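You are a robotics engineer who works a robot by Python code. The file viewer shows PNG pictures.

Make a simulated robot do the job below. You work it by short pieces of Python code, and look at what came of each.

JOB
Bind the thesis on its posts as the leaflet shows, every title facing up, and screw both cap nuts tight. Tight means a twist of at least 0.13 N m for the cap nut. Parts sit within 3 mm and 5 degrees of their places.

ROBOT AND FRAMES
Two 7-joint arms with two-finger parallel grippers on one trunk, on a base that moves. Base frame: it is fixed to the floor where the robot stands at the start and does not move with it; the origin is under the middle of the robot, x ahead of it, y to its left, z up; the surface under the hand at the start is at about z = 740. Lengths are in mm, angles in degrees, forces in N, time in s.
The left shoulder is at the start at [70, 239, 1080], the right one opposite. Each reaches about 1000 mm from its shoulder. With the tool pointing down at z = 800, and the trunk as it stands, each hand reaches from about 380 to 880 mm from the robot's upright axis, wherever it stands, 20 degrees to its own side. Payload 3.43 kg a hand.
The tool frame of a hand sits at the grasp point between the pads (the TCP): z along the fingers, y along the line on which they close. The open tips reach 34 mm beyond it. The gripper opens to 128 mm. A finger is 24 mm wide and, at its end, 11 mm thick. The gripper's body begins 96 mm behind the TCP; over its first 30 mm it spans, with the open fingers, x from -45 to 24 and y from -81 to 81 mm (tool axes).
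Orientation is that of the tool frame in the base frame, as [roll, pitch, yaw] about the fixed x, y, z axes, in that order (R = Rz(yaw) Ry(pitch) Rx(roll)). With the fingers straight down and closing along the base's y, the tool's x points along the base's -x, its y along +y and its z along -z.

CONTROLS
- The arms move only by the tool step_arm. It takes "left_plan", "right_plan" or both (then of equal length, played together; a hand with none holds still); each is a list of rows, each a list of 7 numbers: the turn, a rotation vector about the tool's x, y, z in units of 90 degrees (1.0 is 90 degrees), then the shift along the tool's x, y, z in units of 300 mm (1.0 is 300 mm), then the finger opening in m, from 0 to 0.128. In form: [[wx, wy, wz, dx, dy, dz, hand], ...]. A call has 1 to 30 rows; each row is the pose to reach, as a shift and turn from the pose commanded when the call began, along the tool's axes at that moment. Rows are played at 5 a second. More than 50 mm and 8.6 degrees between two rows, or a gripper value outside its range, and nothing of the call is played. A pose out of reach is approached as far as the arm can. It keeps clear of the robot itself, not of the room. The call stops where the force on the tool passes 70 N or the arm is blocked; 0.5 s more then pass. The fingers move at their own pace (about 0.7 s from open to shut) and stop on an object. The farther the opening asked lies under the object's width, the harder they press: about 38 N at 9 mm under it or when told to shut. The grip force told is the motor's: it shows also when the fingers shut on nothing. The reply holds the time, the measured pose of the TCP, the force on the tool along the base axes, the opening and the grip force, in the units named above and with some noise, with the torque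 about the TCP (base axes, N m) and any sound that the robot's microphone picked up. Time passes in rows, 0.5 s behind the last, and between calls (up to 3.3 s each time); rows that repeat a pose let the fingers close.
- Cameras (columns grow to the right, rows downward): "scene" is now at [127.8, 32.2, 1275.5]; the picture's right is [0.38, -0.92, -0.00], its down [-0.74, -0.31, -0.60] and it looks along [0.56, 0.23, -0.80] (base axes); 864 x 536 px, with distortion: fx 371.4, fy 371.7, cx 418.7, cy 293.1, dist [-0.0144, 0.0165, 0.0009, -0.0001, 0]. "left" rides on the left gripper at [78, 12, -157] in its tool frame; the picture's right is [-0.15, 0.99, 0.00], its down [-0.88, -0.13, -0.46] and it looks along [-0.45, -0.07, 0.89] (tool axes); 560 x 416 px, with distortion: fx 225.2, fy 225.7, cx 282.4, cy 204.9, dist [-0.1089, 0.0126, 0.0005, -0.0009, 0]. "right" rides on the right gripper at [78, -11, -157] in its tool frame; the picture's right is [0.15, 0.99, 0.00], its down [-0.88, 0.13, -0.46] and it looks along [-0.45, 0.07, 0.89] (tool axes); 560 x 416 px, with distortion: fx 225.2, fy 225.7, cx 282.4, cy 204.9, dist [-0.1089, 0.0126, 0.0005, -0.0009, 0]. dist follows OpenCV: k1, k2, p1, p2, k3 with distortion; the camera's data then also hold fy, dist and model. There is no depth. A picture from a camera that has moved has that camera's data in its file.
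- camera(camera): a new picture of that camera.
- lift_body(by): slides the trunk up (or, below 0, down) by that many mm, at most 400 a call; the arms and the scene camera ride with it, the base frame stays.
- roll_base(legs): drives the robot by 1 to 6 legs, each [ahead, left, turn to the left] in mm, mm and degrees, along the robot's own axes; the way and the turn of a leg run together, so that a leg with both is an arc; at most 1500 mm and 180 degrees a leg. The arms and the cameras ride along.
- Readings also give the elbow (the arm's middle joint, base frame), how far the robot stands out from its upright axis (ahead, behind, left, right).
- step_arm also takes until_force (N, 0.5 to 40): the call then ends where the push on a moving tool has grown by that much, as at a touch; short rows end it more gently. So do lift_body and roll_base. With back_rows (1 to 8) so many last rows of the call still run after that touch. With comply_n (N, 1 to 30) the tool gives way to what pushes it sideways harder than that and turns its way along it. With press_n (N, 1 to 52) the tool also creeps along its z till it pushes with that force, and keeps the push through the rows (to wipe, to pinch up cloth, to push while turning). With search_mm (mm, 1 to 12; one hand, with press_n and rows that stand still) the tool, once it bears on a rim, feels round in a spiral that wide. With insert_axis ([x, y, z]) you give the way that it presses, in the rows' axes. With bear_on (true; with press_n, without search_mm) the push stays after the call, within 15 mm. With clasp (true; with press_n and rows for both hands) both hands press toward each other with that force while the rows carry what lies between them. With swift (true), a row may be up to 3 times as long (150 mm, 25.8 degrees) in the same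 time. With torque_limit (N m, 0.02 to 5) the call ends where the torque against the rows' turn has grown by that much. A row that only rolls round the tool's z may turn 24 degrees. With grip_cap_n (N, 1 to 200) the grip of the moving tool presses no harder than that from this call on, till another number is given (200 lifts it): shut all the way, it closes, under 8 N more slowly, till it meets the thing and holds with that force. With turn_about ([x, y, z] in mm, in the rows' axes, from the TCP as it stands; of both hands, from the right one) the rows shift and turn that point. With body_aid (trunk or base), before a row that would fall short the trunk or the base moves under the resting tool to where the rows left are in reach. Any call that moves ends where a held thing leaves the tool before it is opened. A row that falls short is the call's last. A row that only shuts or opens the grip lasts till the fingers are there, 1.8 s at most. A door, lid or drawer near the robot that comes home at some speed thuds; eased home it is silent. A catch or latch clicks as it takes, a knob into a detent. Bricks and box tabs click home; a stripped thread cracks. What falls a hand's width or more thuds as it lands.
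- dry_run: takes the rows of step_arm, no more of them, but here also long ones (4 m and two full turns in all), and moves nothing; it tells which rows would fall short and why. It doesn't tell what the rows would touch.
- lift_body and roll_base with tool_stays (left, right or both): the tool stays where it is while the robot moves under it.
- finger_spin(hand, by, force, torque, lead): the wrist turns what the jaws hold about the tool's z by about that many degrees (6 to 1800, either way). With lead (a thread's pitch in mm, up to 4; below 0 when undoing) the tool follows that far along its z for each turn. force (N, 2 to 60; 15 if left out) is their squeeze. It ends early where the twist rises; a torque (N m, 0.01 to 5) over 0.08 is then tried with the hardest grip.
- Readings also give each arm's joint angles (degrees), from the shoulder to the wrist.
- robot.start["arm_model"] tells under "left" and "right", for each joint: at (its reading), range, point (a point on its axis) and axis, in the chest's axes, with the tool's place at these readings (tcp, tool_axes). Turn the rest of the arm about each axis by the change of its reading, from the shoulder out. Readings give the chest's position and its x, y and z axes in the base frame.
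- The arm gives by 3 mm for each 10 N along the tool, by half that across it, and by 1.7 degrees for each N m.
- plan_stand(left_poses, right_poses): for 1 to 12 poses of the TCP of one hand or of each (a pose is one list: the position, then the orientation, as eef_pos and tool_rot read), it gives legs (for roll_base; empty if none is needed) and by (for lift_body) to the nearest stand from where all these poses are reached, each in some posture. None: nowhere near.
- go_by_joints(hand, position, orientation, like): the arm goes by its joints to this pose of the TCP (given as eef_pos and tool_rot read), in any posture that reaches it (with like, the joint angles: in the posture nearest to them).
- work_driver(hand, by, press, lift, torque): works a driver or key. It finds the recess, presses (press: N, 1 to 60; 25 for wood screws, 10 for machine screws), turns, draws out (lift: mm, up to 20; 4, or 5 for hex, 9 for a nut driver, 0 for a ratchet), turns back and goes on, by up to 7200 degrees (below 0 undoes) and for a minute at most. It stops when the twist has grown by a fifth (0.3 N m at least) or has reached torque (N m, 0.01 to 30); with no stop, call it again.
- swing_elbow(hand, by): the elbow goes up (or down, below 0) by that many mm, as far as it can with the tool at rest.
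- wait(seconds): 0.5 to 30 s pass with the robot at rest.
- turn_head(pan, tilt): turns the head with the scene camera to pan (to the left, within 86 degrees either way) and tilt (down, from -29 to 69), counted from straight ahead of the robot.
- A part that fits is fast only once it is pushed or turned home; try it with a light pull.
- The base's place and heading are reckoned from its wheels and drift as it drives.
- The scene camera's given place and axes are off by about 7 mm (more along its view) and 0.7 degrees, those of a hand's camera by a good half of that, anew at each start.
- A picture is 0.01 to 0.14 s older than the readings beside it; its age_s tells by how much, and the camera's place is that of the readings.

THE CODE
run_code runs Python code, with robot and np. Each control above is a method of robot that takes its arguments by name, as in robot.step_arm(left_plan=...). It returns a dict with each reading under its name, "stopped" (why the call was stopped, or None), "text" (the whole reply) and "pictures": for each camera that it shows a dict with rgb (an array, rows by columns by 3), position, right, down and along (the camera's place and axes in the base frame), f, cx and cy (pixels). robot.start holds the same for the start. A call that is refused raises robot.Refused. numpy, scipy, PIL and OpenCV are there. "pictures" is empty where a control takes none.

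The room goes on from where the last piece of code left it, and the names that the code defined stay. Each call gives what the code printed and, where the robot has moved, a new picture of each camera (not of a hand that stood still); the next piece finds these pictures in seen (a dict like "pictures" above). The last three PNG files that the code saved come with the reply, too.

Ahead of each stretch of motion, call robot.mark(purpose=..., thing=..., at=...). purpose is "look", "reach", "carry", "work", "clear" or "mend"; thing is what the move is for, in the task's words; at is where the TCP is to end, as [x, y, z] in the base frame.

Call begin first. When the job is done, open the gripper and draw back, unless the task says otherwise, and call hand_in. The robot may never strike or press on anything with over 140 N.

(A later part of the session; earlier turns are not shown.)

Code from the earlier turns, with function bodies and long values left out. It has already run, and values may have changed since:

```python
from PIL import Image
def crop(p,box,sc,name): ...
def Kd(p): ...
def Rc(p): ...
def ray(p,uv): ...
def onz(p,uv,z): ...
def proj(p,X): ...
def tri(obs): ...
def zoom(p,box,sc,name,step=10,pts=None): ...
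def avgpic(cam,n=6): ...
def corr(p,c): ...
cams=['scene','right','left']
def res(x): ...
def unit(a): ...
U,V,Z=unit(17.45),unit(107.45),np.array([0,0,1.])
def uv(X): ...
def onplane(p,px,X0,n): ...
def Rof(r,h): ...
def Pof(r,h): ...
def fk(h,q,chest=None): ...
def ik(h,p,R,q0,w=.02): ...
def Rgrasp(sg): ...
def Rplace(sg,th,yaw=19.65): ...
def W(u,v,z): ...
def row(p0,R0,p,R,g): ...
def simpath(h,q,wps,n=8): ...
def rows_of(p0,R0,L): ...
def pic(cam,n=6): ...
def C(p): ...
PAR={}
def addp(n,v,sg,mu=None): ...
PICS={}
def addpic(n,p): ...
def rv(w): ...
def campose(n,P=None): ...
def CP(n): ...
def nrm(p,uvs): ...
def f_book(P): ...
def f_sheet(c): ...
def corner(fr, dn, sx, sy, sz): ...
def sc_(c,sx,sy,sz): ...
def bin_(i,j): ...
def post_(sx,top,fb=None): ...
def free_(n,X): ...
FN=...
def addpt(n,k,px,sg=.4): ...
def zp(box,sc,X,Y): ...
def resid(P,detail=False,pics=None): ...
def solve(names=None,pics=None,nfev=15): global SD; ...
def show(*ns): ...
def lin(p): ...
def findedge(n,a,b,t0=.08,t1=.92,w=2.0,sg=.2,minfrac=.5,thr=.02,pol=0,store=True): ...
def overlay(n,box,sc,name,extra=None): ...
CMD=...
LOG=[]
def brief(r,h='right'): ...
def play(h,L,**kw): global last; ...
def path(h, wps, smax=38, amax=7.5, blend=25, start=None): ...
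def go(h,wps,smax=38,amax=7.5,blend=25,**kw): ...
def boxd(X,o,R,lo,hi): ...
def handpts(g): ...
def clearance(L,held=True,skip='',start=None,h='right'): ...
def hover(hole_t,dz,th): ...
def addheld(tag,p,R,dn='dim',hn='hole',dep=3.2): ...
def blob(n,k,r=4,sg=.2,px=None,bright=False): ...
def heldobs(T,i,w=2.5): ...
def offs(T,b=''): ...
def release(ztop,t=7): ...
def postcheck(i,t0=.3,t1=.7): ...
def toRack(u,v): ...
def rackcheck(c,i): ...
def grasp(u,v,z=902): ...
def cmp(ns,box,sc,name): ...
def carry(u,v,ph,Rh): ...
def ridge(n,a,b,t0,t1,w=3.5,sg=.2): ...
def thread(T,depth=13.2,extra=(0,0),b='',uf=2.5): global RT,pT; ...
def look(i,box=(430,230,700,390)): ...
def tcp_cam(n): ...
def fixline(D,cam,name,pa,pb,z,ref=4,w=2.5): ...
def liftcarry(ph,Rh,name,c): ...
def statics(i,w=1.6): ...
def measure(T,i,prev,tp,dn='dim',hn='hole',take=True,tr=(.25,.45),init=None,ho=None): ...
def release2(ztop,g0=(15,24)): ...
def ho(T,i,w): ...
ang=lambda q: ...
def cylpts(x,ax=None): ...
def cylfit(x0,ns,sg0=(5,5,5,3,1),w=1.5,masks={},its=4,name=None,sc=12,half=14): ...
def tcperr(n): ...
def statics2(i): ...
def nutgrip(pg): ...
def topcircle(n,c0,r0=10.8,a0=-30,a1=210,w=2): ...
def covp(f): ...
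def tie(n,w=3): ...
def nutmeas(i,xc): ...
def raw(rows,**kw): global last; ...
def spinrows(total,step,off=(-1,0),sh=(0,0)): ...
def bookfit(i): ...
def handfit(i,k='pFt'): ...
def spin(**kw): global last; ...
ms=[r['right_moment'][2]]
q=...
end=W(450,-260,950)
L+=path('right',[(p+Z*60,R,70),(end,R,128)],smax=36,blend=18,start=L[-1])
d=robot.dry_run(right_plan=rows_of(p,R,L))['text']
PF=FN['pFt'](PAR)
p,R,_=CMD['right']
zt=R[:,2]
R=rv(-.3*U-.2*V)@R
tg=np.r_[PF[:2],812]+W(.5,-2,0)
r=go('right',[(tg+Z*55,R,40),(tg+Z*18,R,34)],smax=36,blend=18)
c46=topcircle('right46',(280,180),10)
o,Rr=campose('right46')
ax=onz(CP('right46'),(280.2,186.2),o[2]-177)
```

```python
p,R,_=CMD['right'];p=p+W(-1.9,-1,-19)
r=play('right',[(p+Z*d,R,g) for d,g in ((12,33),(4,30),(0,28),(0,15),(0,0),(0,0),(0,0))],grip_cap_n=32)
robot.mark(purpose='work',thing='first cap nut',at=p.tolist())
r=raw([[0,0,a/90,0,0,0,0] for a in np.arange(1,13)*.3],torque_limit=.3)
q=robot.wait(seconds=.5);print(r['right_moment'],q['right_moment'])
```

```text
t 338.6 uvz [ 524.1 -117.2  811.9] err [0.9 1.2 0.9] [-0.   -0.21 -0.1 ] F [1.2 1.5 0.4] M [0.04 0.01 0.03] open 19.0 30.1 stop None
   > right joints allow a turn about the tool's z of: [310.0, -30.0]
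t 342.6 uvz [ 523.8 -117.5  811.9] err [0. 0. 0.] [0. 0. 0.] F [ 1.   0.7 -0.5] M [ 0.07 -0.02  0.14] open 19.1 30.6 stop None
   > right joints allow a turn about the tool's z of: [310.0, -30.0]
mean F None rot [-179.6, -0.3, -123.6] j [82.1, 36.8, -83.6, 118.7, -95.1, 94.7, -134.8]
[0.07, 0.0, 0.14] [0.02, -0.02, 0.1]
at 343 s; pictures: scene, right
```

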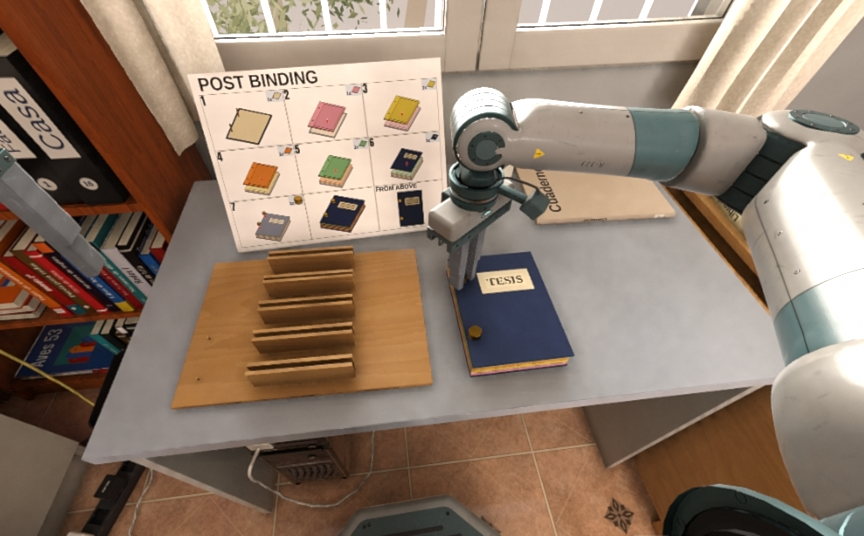

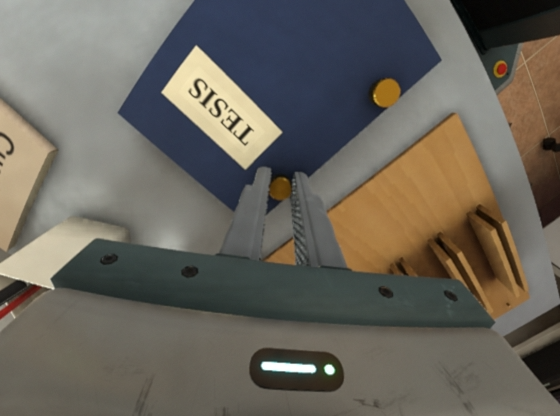

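```python
q=robot.wait(seconds=1.5);print('base',q['right_moment'])
r=raw([[0,0,a/90,0,0,0,0] for a in np.arange(1,31)*.55],torque_limit=.22)
```

```text
base [0.04, 0.01, 0.05]
t 351.2 uvz [ 524.1 -117.6  811.8] err [0. 0. 0.] [0. 0. 0.] F [-0.9  0.5  0.4] M [ 0.04 -0.06  0.19] open 19.1 29.6 stop None
   > right joints allow a turn about the tool's z of: [290.0, -50.0]
mean F None rot [-179.8, -0.1, -140.0] j [81.5, 36.8, -82.9, 118.6, -95.3, 95.2, -118.5]
at 351 s; pictures: scene, right
```

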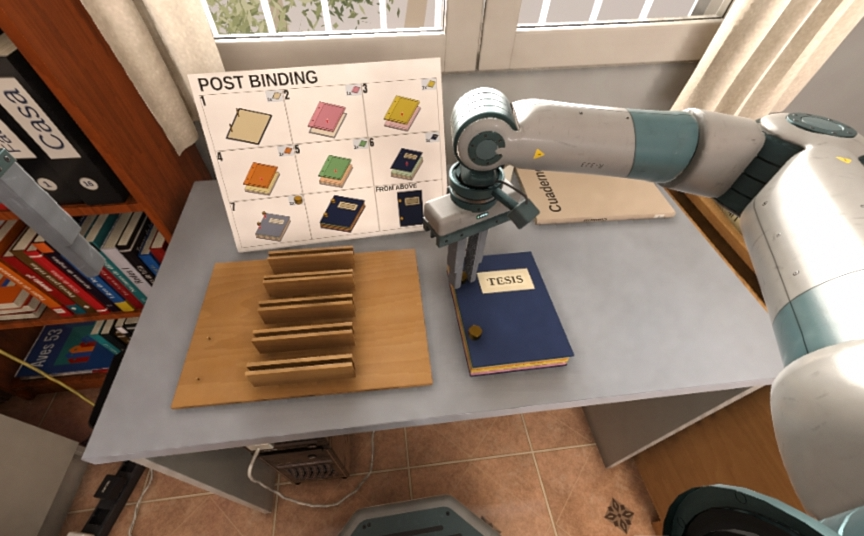

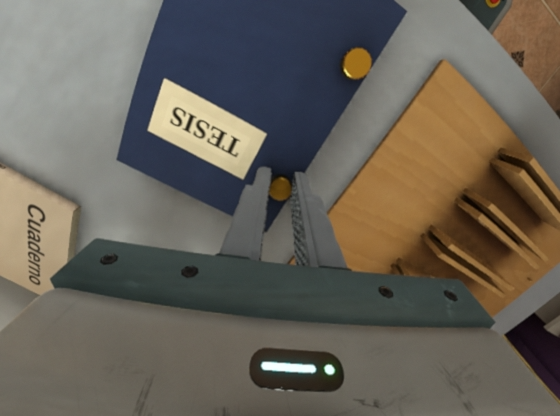

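```python
p,R,_=CMD['right'];end=W(480,-260,950)
robot.mark(purpose='clear',thing='first cap nut',at=end.tolist())
L=[(p,R,36),(p,R,40),(p+Z*3,R,45)];L+=path('right',[(p+Z*60,R,70),(end,R,128)],smax=36,blend=18,start=L[-1])
d=robot.dry_run(right_plan=rows_of(p,R,L))['text'];print(d)
if 'every row' in d:
    r=play('right',L,grip_cap_n=200)
    for c in cams: addpic(c+'47',pic(c))
    bookfit(47)
    zoom(PICS['scene47'],(430,240,600,390),7,'a.png',40);zoom(PICS['left47'],(0,130,130,260),7,'b.png',40)
print([l for _,_,q in LOG for l in q['text'].split('\n') if any(w in l for w in ('sound','heard','crack','thud','click'))])
```

```text
every row is in reach
t 354.1 uvz [ 476.5 -259.5  948.3] err [-3.5  0.5 -1.7] [ 0.21 -0.24 -0.5 ] F [-0.3 -0.5  0.1] M [ 0.01 -0.02  0.01] open 127.9 0.1 stop None
   > right joints allow a turn about the tool's z of: [300.0, -40.0]
chi2 26.0 n 14 it 2
chi2 44.1 n 38 it 2
chi2 43.8 n 38 it 0
book shift [-2.9  0.3 -0. ] -1.0 [array([ 415.5, -119.2,  785.4]), array([ 525.1, -116.2,  785.4])]
[]
at 354 s; pictures: scene, right, a.png, b.png
```

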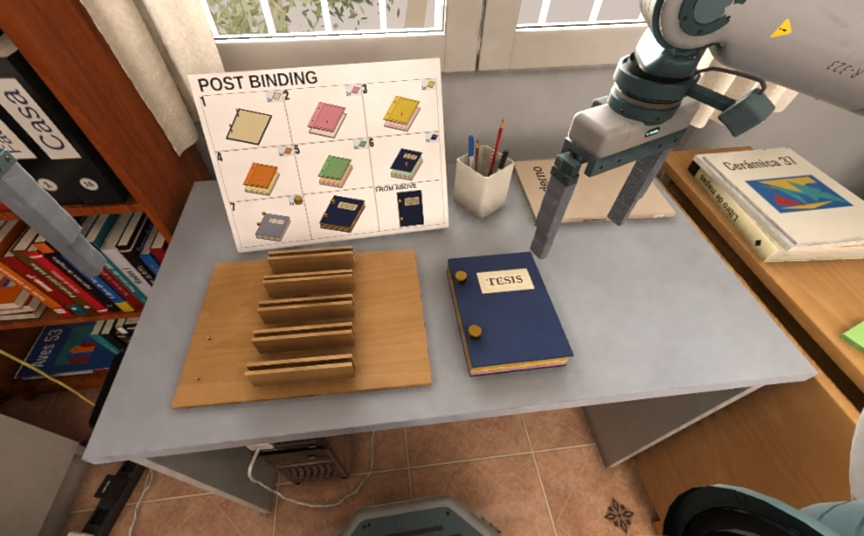

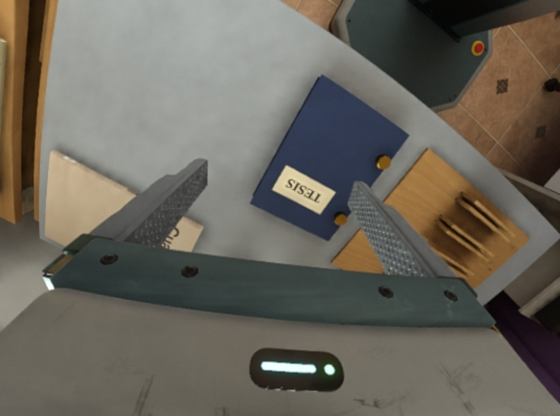

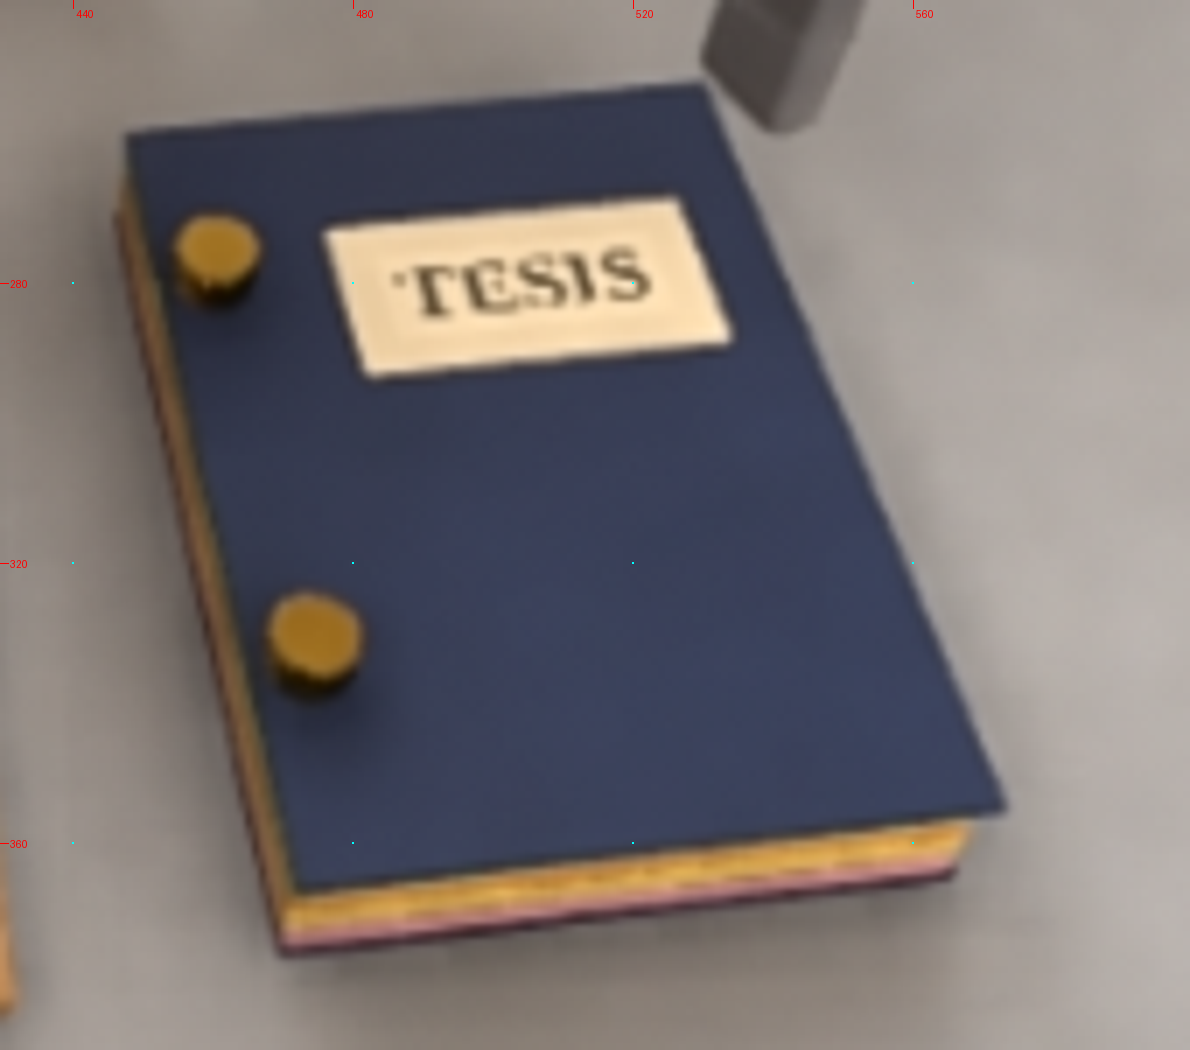

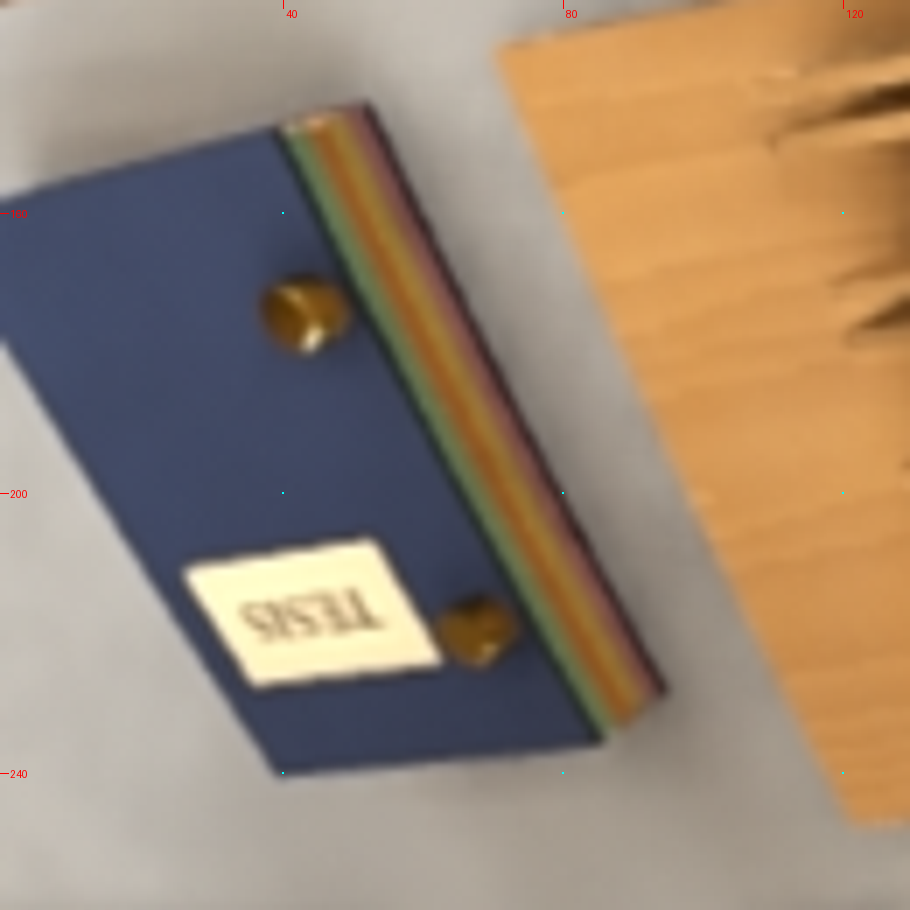

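Request:
hand_in()

```text
Handed in.
```

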